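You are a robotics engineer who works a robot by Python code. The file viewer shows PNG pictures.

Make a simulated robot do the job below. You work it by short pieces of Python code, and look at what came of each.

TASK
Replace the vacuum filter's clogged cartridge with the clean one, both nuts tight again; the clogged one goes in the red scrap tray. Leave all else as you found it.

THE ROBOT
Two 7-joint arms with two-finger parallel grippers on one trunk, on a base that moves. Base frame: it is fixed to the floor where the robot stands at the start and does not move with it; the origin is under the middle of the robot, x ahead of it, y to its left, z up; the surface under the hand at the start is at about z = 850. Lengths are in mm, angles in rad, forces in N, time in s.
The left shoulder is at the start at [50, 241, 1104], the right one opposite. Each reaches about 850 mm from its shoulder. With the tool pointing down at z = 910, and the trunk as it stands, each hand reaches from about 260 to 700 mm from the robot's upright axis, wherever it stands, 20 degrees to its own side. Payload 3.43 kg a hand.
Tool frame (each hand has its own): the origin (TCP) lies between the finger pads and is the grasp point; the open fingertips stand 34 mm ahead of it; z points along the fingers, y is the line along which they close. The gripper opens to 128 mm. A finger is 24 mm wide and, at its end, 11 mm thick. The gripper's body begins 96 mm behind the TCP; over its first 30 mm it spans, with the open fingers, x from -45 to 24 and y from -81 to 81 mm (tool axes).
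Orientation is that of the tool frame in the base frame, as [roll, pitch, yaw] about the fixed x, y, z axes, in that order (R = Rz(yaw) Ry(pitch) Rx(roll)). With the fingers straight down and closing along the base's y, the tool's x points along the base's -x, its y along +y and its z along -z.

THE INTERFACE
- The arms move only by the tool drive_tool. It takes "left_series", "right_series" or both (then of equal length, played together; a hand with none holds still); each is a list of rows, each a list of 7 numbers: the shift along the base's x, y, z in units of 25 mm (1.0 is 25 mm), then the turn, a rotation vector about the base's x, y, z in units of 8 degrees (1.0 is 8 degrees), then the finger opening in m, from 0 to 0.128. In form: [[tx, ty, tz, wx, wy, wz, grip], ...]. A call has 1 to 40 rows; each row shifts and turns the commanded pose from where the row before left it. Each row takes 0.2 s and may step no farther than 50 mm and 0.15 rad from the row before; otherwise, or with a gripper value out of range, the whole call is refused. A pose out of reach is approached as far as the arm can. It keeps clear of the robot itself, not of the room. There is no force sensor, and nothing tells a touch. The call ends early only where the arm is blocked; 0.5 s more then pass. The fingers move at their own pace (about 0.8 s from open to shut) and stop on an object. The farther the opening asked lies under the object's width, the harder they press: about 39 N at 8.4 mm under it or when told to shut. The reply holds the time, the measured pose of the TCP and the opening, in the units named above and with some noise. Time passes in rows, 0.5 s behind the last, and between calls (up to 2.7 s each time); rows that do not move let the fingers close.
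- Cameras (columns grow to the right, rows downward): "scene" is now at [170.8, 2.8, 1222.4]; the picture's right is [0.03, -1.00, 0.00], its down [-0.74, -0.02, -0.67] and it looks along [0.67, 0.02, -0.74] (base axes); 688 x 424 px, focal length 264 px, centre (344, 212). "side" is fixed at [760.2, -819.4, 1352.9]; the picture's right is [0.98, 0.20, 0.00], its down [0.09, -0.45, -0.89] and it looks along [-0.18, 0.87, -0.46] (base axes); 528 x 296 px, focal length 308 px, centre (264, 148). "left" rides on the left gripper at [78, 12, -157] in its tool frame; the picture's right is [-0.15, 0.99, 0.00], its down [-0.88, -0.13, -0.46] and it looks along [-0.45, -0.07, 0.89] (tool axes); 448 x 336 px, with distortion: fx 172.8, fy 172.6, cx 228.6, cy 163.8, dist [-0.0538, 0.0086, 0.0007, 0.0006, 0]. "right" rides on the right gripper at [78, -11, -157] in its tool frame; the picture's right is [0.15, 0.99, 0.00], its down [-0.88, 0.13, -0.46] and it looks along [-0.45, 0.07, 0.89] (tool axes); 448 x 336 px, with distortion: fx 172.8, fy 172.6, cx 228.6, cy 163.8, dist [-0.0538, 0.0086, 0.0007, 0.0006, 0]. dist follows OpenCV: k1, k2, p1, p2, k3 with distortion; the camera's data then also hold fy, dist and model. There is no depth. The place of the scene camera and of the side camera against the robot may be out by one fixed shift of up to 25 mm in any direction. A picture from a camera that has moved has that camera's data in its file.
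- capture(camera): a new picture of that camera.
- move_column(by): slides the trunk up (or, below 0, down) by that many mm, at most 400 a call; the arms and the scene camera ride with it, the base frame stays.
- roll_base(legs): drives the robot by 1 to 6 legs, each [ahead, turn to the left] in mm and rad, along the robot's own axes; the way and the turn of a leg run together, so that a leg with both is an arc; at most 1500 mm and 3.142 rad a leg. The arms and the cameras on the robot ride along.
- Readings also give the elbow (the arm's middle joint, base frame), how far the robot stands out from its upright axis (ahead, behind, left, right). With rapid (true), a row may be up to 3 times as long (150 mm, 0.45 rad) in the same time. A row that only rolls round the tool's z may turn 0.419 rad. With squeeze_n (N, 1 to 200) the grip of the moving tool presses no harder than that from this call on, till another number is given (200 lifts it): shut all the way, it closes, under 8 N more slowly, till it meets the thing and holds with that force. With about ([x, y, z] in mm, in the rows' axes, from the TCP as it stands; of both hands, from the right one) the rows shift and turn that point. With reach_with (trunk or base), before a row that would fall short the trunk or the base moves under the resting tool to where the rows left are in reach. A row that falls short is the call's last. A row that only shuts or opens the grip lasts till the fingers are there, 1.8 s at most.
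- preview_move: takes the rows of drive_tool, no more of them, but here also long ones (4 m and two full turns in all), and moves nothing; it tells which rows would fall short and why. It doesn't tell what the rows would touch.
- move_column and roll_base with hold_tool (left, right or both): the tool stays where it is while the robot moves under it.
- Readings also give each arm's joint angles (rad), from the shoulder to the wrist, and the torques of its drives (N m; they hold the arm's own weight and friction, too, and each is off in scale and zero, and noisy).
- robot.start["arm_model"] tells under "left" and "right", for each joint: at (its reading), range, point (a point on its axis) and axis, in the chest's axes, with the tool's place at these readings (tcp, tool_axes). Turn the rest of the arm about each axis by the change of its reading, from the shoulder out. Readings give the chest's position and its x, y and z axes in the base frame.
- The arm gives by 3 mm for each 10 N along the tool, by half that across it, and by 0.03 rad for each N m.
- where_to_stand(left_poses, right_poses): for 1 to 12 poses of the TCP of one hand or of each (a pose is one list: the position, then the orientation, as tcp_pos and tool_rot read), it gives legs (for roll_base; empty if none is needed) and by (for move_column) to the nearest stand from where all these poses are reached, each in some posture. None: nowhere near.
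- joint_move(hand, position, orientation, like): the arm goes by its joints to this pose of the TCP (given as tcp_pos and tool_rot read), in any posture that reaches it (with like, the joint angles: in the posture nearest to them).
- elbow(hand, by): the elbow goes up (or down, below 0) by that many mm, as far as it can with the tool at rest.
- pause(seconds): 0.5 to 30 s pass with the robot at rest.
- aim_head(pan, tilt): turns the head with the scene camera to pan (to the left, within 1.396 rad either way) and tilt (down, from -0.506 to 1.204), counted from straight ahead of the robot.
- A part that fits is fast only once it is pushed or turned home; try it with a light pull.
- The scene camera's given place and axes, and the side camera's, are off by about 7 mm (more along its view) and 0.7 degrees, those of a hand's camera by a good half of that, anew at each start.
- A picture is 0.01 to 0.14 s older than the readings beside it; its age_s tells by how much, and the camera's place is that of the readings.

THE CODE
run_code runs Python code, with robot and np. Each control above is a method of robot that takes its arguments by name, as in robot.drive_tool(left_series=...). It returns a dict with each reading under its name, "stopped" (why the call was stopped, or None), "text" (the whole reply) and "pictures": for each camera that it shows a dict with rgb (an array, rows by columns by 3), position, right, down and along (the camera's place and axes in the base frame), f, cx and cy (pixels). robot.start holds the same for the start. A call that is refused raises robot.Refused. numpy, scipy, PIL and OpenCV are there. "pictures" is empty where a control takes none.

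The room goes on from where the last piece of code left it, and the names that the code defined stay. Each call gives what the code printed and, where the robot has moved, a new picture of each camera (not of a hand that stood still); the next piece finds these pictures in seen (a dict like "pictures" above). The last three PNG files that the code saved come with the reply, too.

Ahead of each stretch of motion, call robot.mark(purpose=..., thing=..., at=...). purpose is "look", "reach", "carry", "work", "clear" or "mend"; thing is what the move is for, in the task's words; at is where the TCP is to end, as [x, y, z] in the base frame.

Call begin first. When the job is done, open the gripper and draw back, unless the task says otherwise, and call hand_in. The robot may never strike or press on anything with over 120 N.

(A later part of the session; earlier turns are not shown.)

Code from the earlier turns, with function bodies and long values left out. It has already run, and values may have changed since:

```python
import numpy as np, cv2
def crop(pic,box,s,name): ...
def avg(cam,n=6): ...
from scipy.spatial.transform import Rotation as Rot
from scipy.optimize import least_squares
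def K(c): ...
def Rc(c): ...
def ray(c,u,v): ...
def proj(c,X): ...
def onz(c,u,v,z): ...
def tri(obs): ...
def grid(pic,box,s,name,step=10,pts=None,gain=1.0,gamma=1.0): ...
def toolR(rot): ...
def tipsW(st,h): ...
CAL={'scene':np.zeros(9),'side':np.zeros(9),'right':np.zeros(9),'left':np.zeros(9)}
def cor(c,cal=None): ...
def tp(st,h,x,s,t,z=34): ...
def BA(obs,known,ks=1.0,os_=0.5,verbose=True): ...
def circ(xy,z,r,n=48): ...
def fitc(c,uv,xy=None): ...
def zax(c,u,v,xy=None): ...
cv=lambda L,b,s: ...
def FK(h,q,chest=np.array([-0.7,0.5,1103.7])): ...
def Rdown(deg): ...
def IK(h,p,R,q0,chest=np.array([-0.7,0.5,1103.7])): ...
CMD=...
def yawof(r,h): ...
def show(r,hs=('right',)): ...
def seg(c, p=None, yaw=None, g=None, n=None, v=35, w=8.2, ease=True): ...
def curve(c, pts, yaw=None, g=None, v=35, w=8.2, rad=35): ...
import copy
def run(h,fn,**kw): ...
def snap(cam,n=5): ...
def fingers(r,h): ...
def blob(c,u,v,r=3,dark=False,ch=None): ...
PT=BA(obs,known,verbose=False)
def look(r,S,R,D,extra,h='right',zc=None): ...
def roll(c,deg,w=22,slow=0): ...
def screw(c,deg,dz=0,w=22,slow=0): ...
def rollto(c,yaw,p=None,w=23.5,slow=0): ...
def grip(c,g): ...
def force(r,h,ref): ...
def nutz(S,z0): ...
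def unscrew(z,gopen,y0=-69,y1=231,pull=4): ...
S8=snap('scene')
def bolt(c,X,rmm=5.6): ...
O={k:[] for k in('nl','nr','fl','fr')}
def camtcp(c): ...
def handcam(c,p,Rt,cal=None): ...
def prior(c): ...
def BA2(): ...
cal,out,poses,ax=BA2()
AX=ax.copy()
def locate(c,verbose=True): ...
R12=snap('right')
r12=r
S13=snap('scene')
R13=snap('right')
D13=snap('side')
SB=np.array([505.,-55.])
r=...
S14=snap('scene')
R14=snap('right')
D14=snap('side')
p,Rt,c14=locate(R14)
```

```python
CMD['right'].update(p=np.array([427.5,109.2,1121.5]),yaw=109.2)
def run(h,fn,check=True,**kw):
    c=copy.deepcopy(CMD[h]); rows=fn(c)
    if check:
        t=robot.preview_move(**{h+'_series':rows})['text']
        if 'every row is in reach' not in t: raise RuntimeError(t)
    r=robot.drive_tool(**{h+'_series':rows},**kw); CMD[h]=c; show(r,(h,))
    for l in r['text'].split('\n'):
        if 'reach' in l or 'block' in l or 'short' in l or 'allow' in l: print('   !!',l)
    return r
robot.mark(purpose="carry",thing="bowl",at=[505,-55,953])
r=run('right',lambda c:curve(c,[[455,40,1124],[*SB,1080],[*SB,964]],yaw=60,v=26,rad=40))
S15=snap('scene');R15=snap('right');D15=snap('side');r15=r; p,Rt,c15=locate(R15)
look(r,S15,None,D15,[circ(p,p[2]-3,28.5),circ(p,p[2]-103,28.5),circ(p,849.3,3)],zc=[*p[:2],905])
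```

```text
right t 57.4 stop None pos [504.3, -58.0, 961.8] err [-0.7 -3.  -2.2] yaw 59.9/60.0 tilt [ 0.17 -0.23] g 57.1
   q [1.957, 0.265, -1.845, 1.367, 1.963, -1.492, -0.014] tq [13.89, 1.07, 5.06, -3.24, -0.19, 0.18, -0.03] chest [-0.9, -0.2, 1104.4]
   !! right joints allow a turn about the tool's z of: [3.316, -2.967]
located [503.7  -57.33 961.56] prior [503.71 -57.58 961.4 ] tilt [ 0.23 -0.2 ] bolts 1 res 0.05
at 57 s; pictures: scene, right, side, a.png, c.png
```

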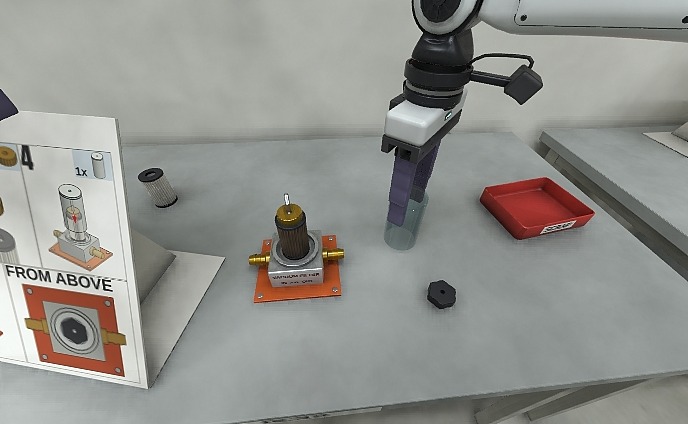

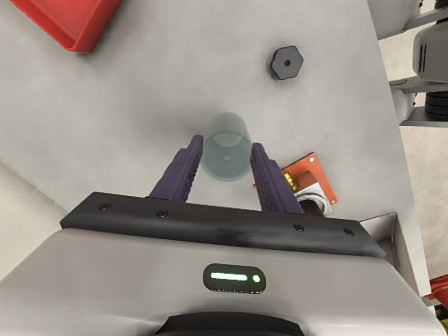

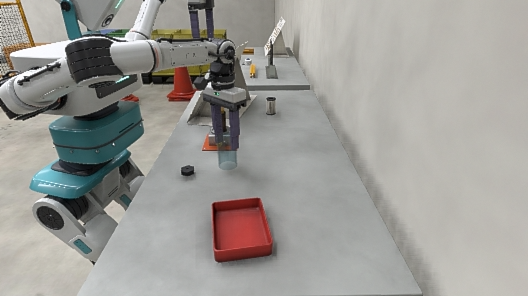

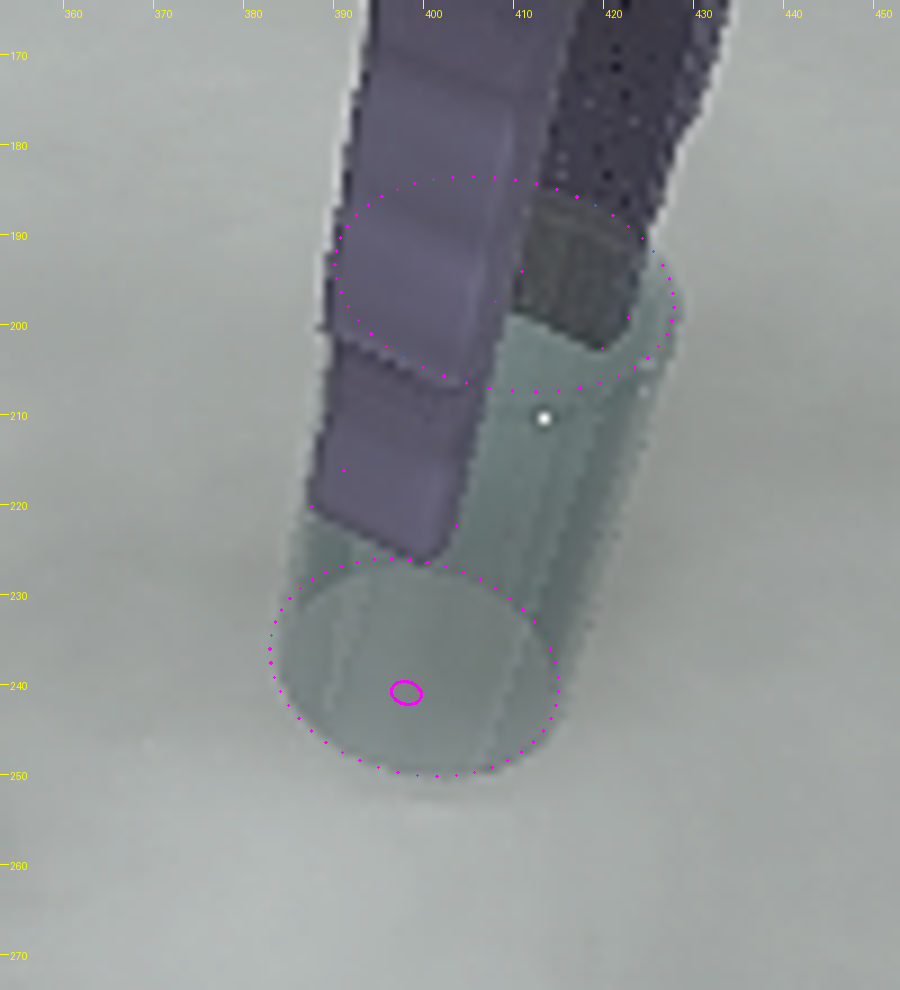

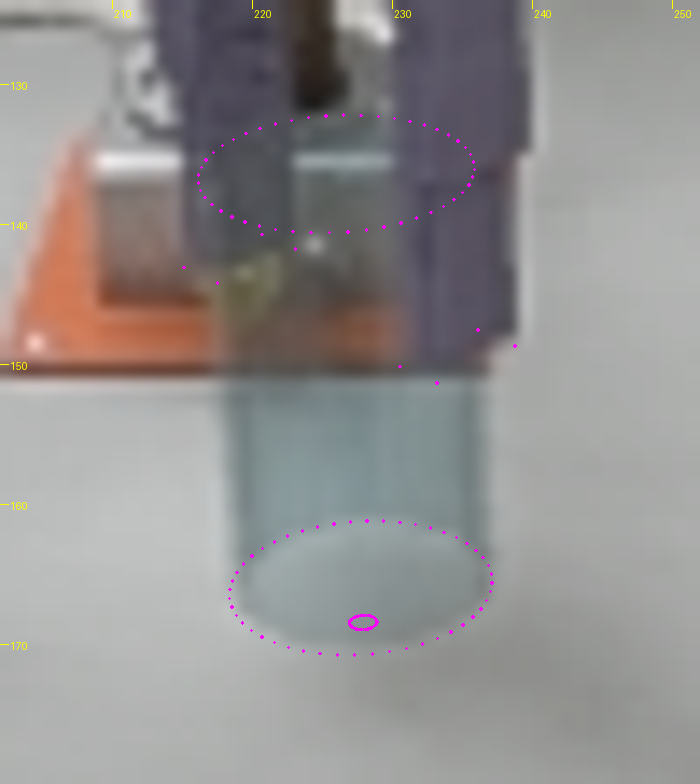

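```python
r=run('right',lambda c:seg(c,[*SB,952.5],n=3)); print(force(r,'right',r15))
R16=snap('right');p16,Rt16,c16=locate(R16)
robot.mark(purpose="clear",thing="bowl",at=[505,-55,1000])
r=run('right',lambda c:grip(c,0.078)+seg(c,[*SB,1003],n=3,ease=False))
R17=snap('right')
robot.mark(purpose="reach",thing="brass nut",at=[426.8,107.5,1000.5])
r=run('right',lambda c:curve(c,[[*SB,1045],[*AX,1075],[*(AX+[1,1]),1022]],yaw=-69,g=0.048,v=24,rad=35))
S18=snap('scene');R18=snap('right');r18=r;p18,Rt18,c18=locate(R18)
look(r,S18,R18,None,[circ(AX,975.2,16),[[*AX,1005.8]]],zc=[*AX,985])
grid(S18,(365,170,450,265),10,'c.png',10,proj(cor(S18),np.vstack([circ(p16,849.3,28.3),circ(p16,949.3,28.3)])),gamma=1.0)
```

```text
right t 58.3 stop None pos [505.2, -57.1, 952.9] err [ 0.2 -2.1  0.4] yaw 60.0/60.0 tilt [ 0.31 -0.11] g 57.1
   q [1.939, 0.269, -1.848, 1.374, 1.948, -1.477, -0.01] tq [11.87, 0.42, 3.98, -1.83, -0.12, 0.25, 0.07] chest [-1.2, -0.2, 1104.5]
   !! right joints allow a turn about the tool's z of: [3.316, -2.967]
[-1.7   0.38 -4.14]
located [504.43 -56.88 951.43] prior [504.65 -56.52 951.58] tilt [ 0.31 -0.07] bolts 1 res 0.08
right t 60.0 stop None pos [504.8, -57.2, 999.8] err [-0.2 -2.2 -3.2] yaw 60.0/60.0 tilt [ 0.   -0.07] g 78.1
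   q [2.007, 0.255, -1.808, 1.312, 2.007, -1.569, -0.04] tq [13.91, 0.22, 4.74, -3.41, -0.22, 0.17, 0.02] chest [0.1, 0.2, 1104.1]
   !! right joints allow a turn about the tool's z of: [3.316, -2.967]
right t 63.6 stop None pos [426.8, 108.9, 1020.3] err [-1.    0.35 -1.7 ] yaw -69.0/-69.0 tilt [ 0.37 -0.23] g 48.4
   q [2.203, -0.201, -1.93, 1.134, 2.335, -1.459, 2.377] tq [12.12, 5.27, 3.15, -4.57, -0.17, 0.35, 0.0] chest [-0.0, 0.3, 1104.4]
   !! right joints allow a turn about the tool's z of: [0.698, -5.411]
located [ 426.03  108.67 1020.13] prior [ 426.09  108.71 1020.04] tilt [ 0.33 -0.24] bolts 2 res 0.13
at 64 s; pictures: scene, right, side, a.png, b.png, c.png
```

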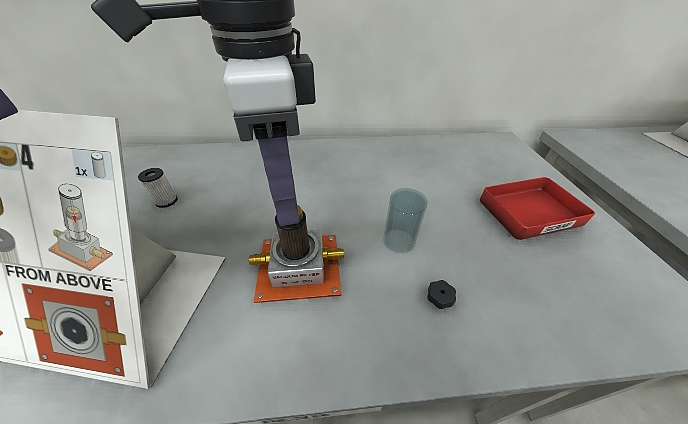

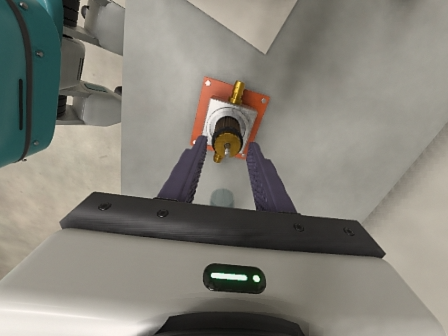

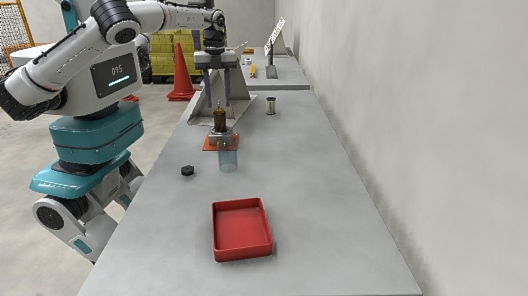

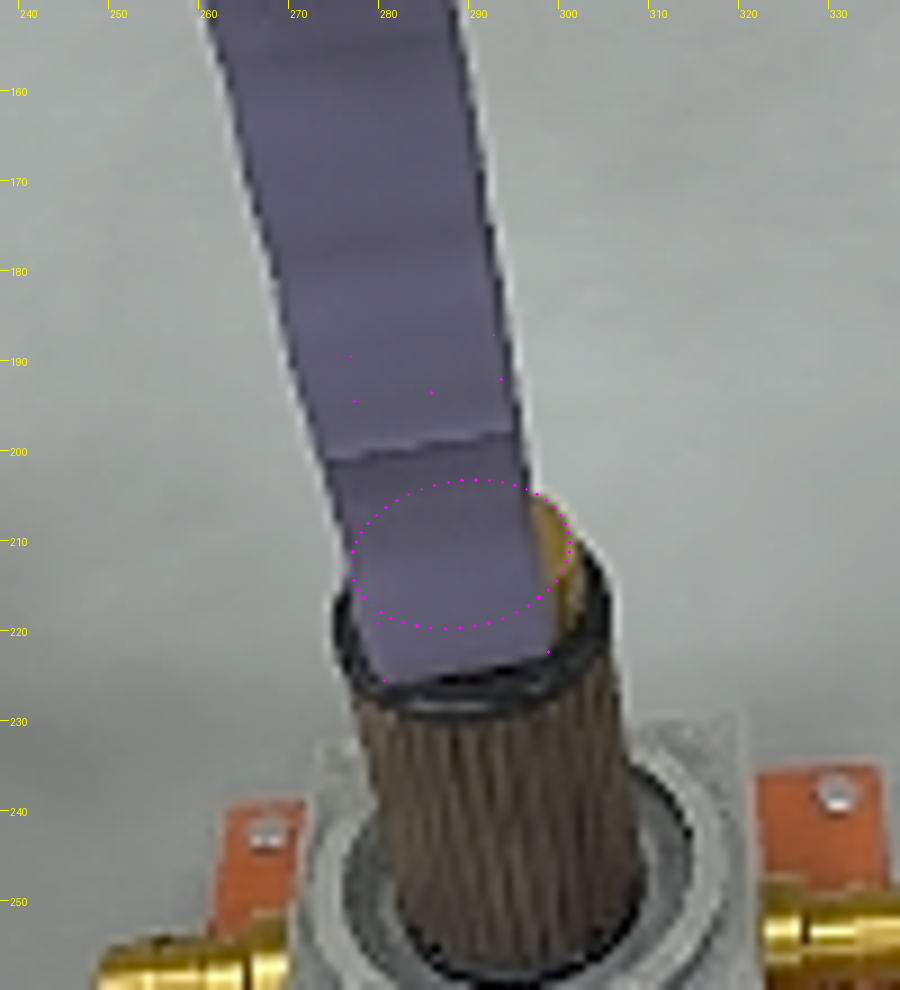

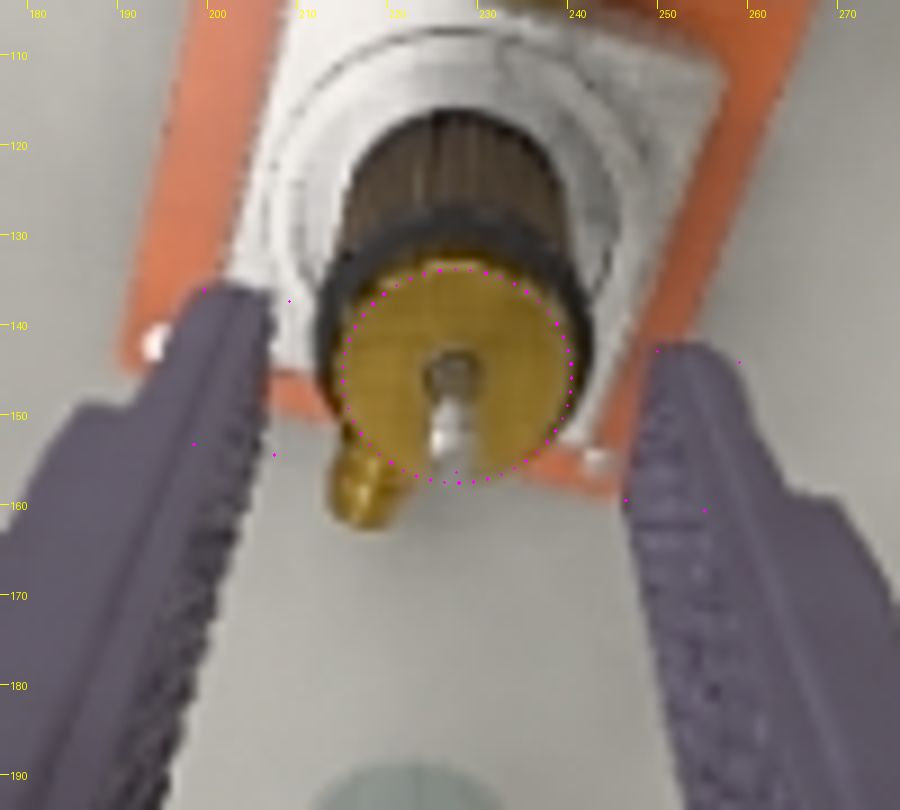

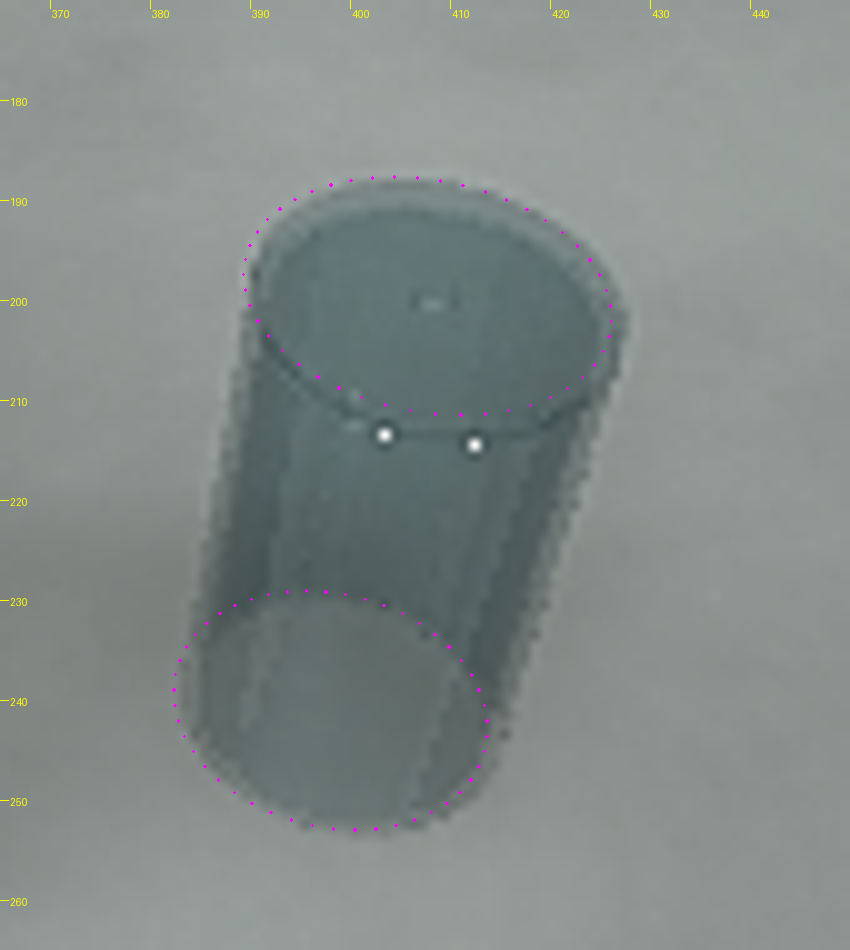

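```python
r=run('right',lambda c:seg(c,[428.0,107.6,1002.2],n=3)+grip(c,0.0),squeeze_n=200)
S19=snap('scene');R19=snap('right');D19=snap('side');r19=r;p19,Rt19,c19=locate(R19)
look(r,S19,R19,D19,[circ(AX,975.2,16),[[*AX,1005.8]]],zc=[*AX,975])
```

```text
right t 65.5 stop None pos [429.0, 106.9, 1001.4] err [ 1.  -0.7 -0.8] yaw -68.9/-69.0 tilt [ 0.22 -0.16] g 32.7
   q [2.176, -0.19, -1.944, 1.173, 2.311, -1.419, 2.389] tq [11.94, 4.53, 3.27, -4.61, -0.25, 0.29, 0.08] chest [0.1, 0.2, 1104.4]
   !! right joints allow a turn about the tool's z of: [0.698, -5.411]
located [ 427.29  105.93 1001.36] prior [ 428.52  106.33 1001.39] tilt [ 0.26 -0.19] bolts 3 res 0.24
at 66 s; pictures: scene, right, side, a.png, b.png, c.png
```

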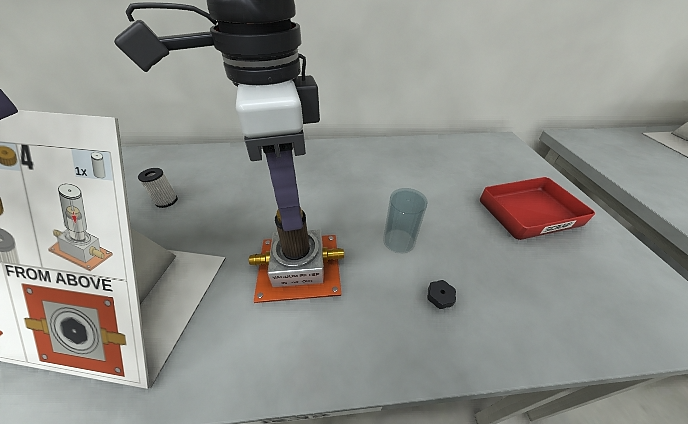

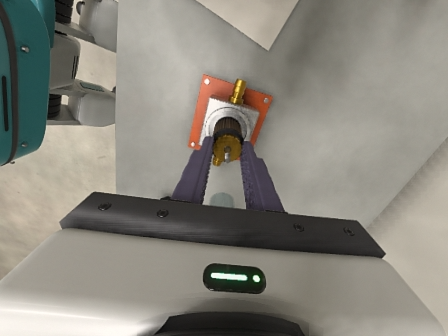

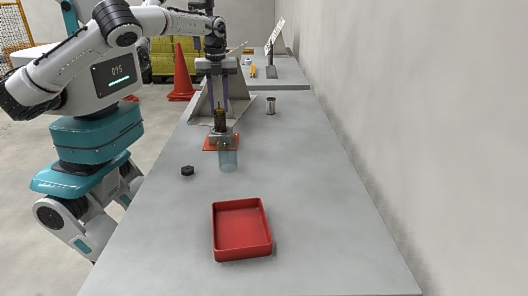

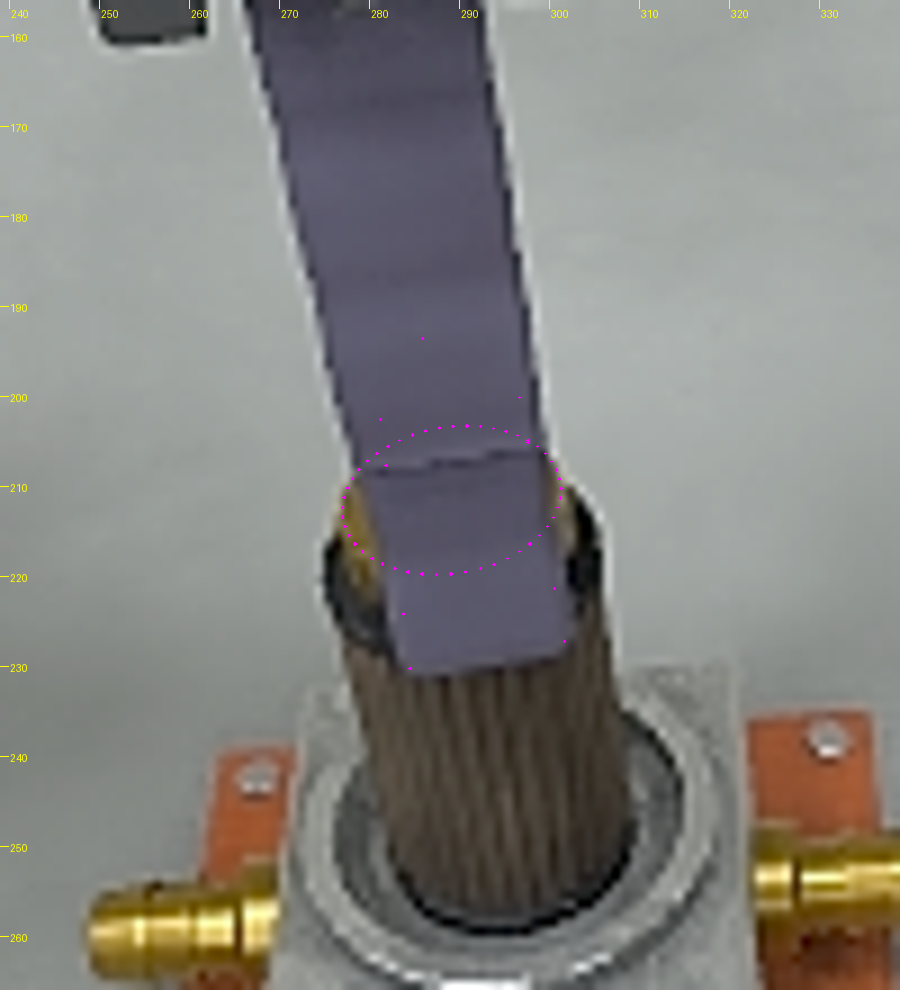

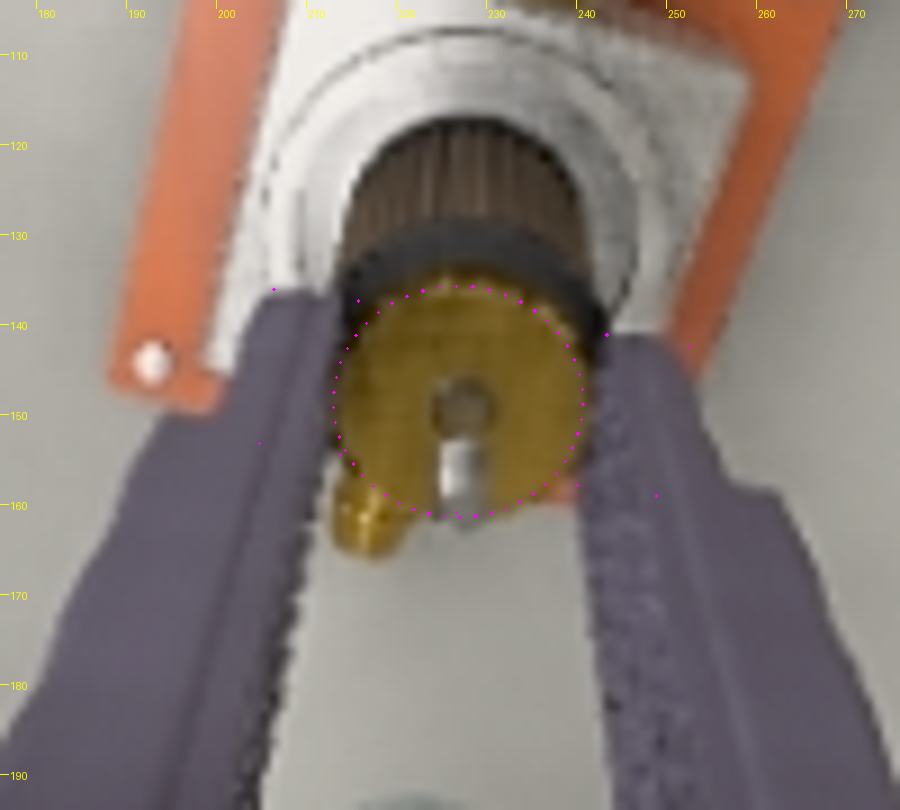

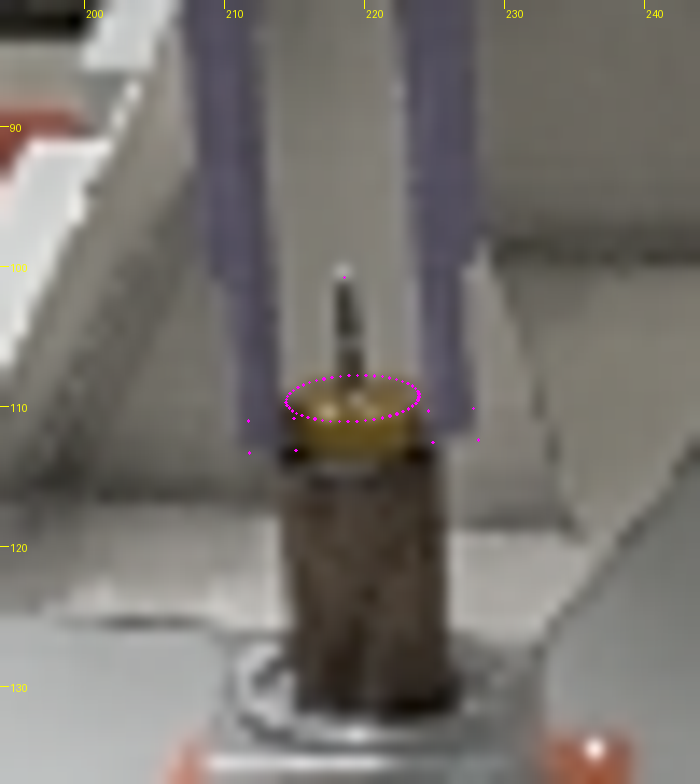

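```python
robot.mark(purpose="work",thing="brass nut",at=[426.8,107.5,1005])
r=run('right',lambda c:rollto(c,231,[427.8,107.8,1006.3],w=22,slow=4))
S20=snap('scene');R20=snap('right');r20=r;p20,Rt20,c20=locate(R20)
def yellow(c):
    a=c['rgb'].astype(np.float32); return (a[:,:,0]+a[:,:,1])/2-a[:,:,2]
def brassz(S,z0,xy=None,rad=16.3):
    # height of the brass nut's top from the far edge of its top face
    xy=AX if xy is None else xy
    c=cor(S); Y=yellow(S); az=np.arctan2(*(xy-c['position'][:2])[::-1]); a=az+np.radians(np.r_[np.linspace(-50,-22,8),np.linspace(22,50,8)])
    def sc(z):
        s=[]
        for rr in (rad-1.6,rad+1.6):
            uv=proj(c,np.c_[xy[0]+rr*np.cos(a),xy[1]+rr*np.sin(a),np.full(len(a),z)]).astype(np.float32)-.5
            s.append(cv2.remap(Y,uv[:,0:1],uv[:,1:2],cv2.INTER_LINEAR).mean())
        return s[0]-s[1]
    zs=np.arange(z0-8,z0+8,0.1); v=np.array([sc(z) for z in zs]); w=np.clip(v-0.7*v.max(),0,None); return float((w*zs).sum()/w.sum())
print('brass z',brassz(S14,975),brassz(S8,975),brassz(S20,976))
look(r,S20,R20,None,[circ(AX,975.2,16),[[*AX,1005.8]]],zc=[*AX,975])
```

```text
right t 69.2 stop None pos [427.2, 107.1, 1002.9] err [-0.6 -0.7 -3.4] yaw -128.7/-129.0 tilt [-0.22 -0.33] g 32.3
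   q [1.82, -0.15, -1.442, 1.162, 1.768, -1.754, -2.691] tq [13.94, 1.93, 5.69, -2.61, -0.86, 0.98, -0.05] chest [-0.2, -0.1, 1103.9]
   !! right joints allow a turn about the tool's z of: [5.76, -0.175]
located [ 425.84  106.21 1002.04] prior [ 426.15  106.32 1001.99] tilt [-0.22 -0.23] bolts 3 res 0.09
brass z 974.4631139800354 974.7098494709004 975.0623349841384
at 69 s; pictures: scene, right, side, a.png, b.png
```

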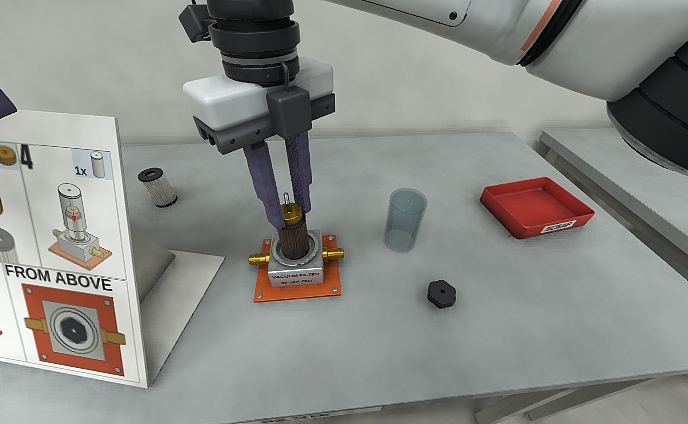

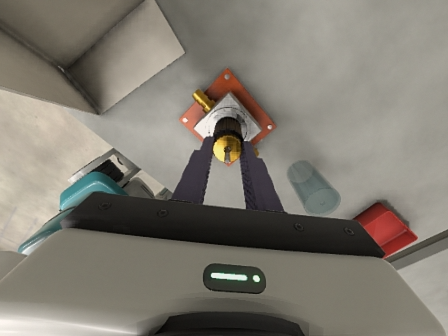

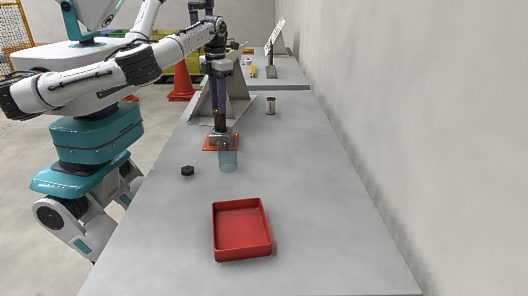

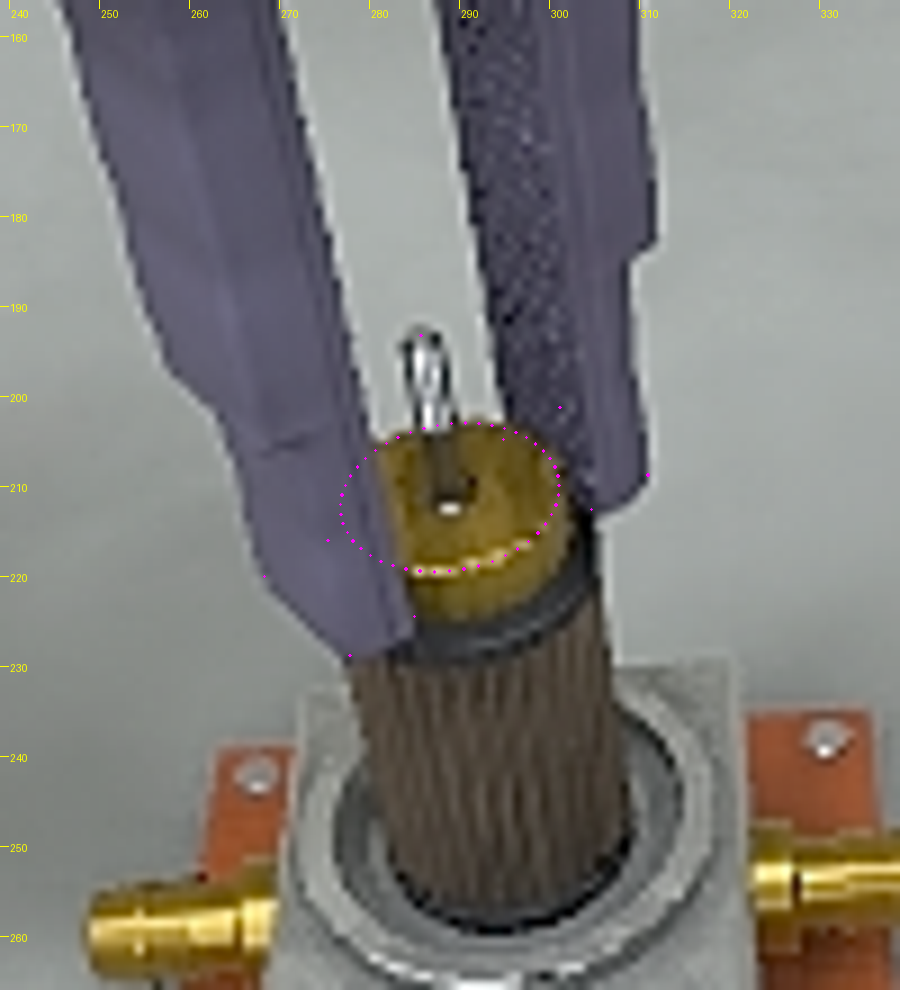

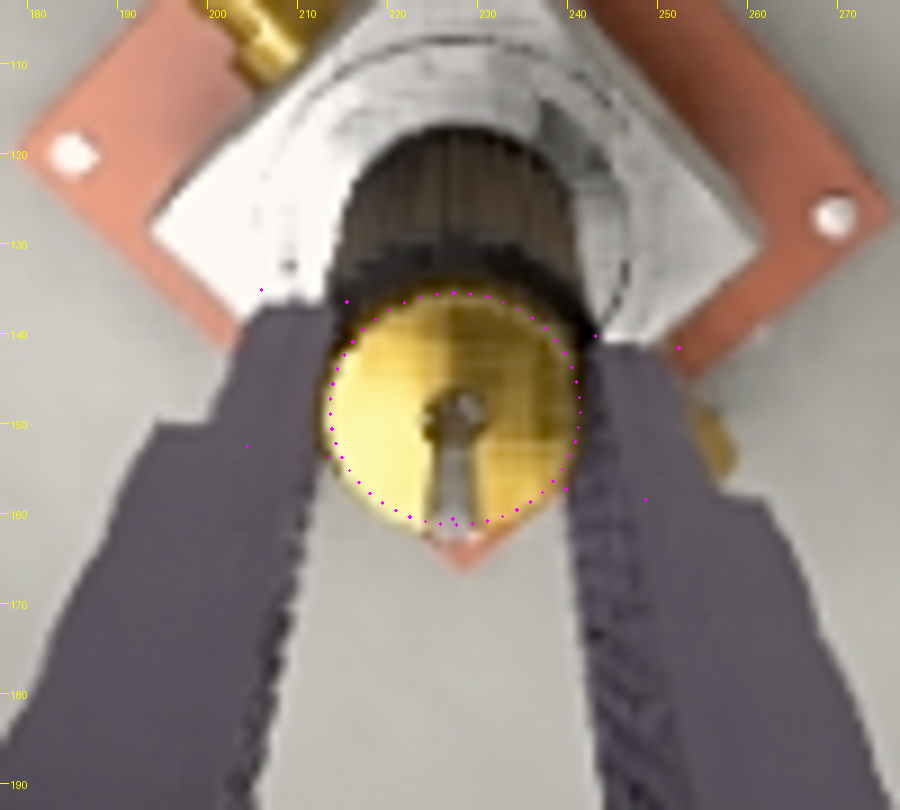

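```python
def stroke(z0,z1,gopen,y0,y1,xy):
    return lambda c:grip(c,gopen)+rollto(c,y0,[*xy,z0])+grip(c,0.0)+rollto(c,y1,[*xy,z1])
totb=300; zb=975.06
for i in range(4):
    zg=1001.8+totb/360
    r=run('right',stroke(zg,zg+5,0.046,-79,231,[427.6,108.0])); totb+=310
    S=snap('scene',3); z=brassz(S,zb+1.5); Rr=snap('right',3); p,Rt,cc=locate(Rr); print('total',totb,'nut z',z,'F',force(r,'right',r20))
    dz=z-zb; zb=z
    if dz>2.0 or r['right_joint torques'][0]<12.8 or r['stopped']: break
look(r,S,Rr,None,[circ(AX,975.2,16),[[*AX,1005.8]]],zc=[*AX,975])
```

```text
right t 76.9 stop None pos [427.4, 107.6, 1000.4] err [-0.2  -0.4  -7.23] yaw -128.9/-129.0 tilt [-0.01 -0.07] g 32.7
   q [1.815, -0.148, -1.438, 1.171, 1.759, -1.751, -2.683] tq [17.39, 4.51, 7.96, -3.31, -0.72, -0.27, -0.04] chest [-0.3, 1.1, 1103.8]
   !! right joints allow a turn about the tool's z of: [5.934, -0.175]
located [ 426.51  107.3  1000.55] prior [ 426.47  107.74 1000.66] tilt [ 0.   -0.06] bolts 3 res 0.16
total 610 nut z 976.3059703089385 F [-0.86 -5.29 10.22]
right t 84.7 stop None pos [427.4, 108.3, 1003.0] err [-0.2   0.3  -5.49] yaw -128.5/-129.0 tilt [-0.19  0.  ] g 32.7
   q [1.817, -0.15, -1.436, 1.162, 1.763, -1.754, -2.691] tq [15.59, 4.4, 5.76, -2.59, -1.2, -0.08, -0.04] chest [-0.2, 1.6, 1104.0]
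   !! right joints allow a turn about the tool's z of: [5.934, -0.175]
located [ 426.7   107.35 1003.09] prior [ 427.01  108.09 1003.01] tilt [-0.19 -0.02] bolts 3 res 0.16
total 920 nut z 977.4721993798163 F [-0.16 -5.75  4.27]
right t 92.3 stop None pos [427.3, 108.3, 1003.1] err [-0.3   0.3  -6.26] yaw -128.9/-129.0 tilt [-0.   -0.15] g 32.3
   q [1.81, -0.15, -1.426, 1.171, 1.747, -1.761, -2.677] tq [18.23, 2.3, 8.64, -2.45, 0.01, 0.12, -0.05] chest [0.9, 0.5, 1106.2]
   !! right joints allow a turn about the tool's z of: [5.76, -0.175]
located [ 426.66  107.59 1003.2 ] prior [ 426.91  108.11 1003.08] tilt [ 0.01 -0.13] bolts 3 res 0.14
total 1230 nut z 978.6032628644646 F [-4.01 -2.67 11.91]
right t 100.0 stop None pos [428.5, 106.1, 1009.5] err [ 0.9  -1.9  -0.72] yaw -128.7/-129.0 tilt [-0.06 -0.02] g 33.1
   q [1.826, -0.154, -1.422, 1.152, 1.761, -1.768, -2.693] tq [13.03, 2.4, 4.73, -1.55, -0.3, 0.29, 0.02] chest [0.3, 0.1, 1102.9]
   !! right joints allow a turn about the tool's z of: [5.934, -0.175]
located [ 427.03  106.93 1009.37] prior [ 427.53  106.33 1009.31] tilt [-0.07  0.01] bolts 3 res 0.18
total 1540 nut z 983.4037299689682 F [-2.95 -3.91 -1.76]
at 100 s; pictures: scene, right, side, a.png, b.png
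```

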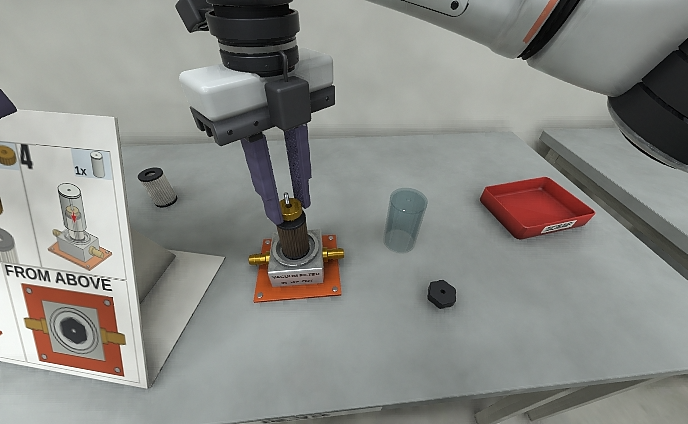

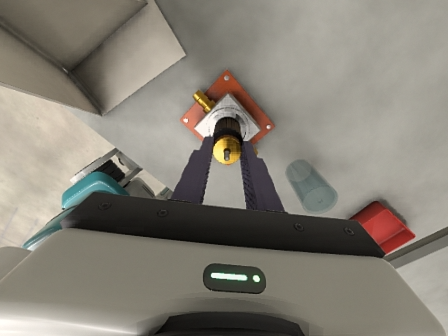

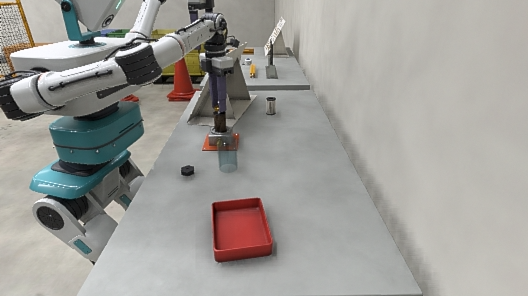

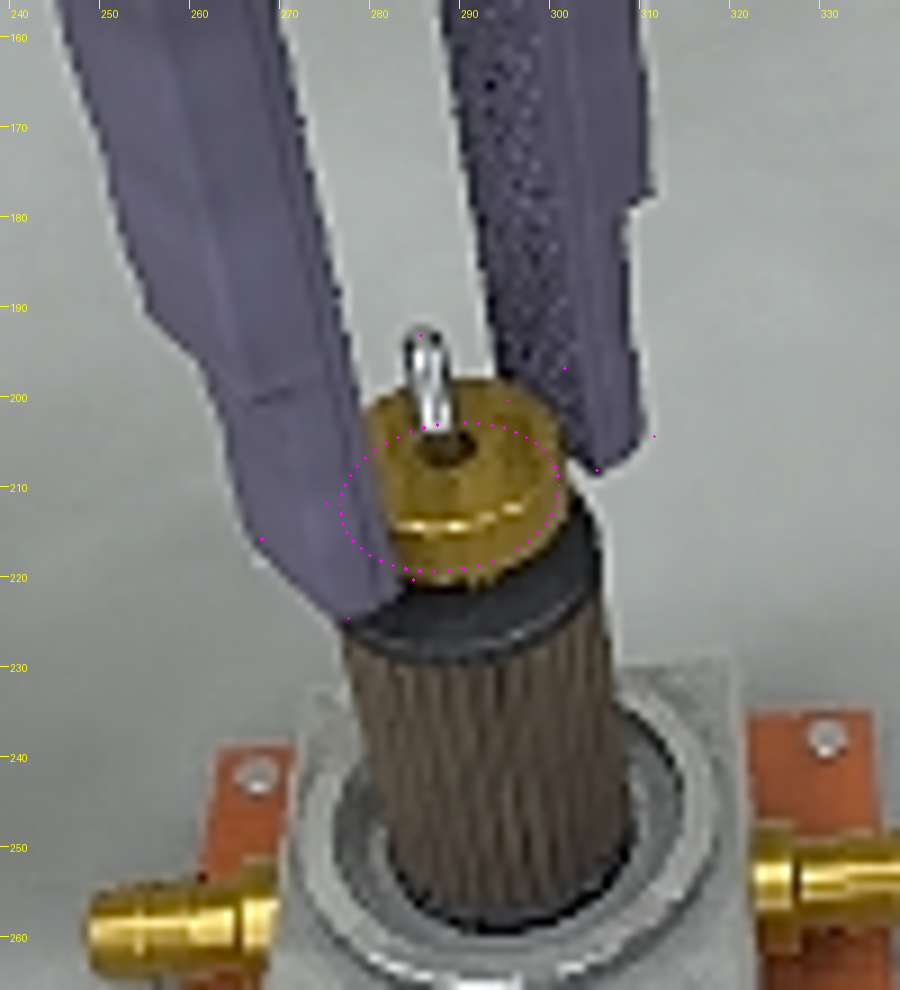

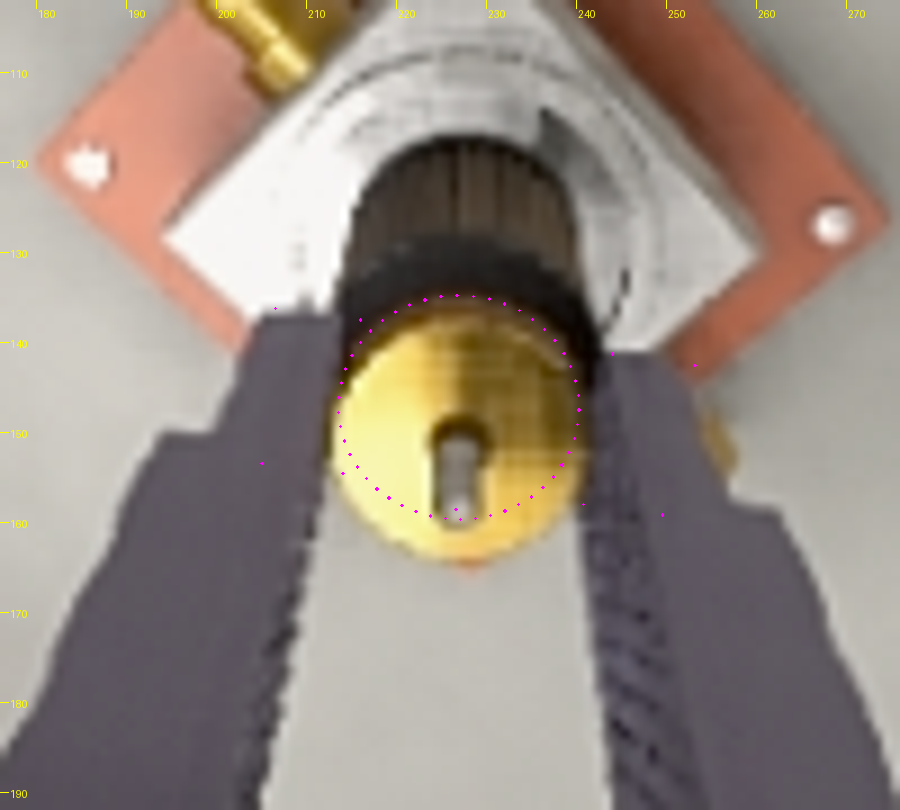

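```python
SBR=np.array([410.,-35.])
Rfree_b=Rr; Sfree_b=S
robot.mark(purpose="carry",thing="brass nut",at=[410,-35,885.5])
r=run('right',lambda c:seg(c,[427.4,108.3,1052],n=5,ease=False)+curve(c,[[427.4,108.3,1068],[418,25,1050],[*SBR,975],[*SBR,897]],yaw=215,v=24,rad=30))
S21=snap('scene');R21=snap('right');D21=snap('side');r21=r;p21,Rt21,c21=locate(R21)
p=p21
look(r,S21,None,D21,[circ(p,p[2]-25.5,16.3),circ(p,p[2]-36,16.3),circ(p,849.3,3)])
grid(S21,(250,180,335,275),10,'b.png',10,proj(cor(S21),np.vstack([[[*AX,z] for z in(965,975.2,1005.8)],circ(AX,964.5,20.3)])),gamma=0.7)
```

```text
right t 104.1 stop None pos [409.5, -36.2, 895.6] err [-0.5 -1.2 -1.4] yaw -145.1/-145.0 tilt [ 0.01 -0.11] g 33.1
   q [1.679, 0.351, -1.602, 1.777, 1.672, -1.559, -2.328] tq [13.11, 0.01, 5.88, -1.35, -0.13, 0.2, 0.05] chest [-0.5, 0.1, 1102.6]
   !! right joints allow a turn about the tool's z of: [5.411, -0.524]
located [408.59 -36.13 895.11] prior [409.09 -35.76 895.13] tilt [-0.   -0.09] bolts 2 res 0.04
at 104 s; pictures: scene, right, side, a.png, c.png, b.png
```

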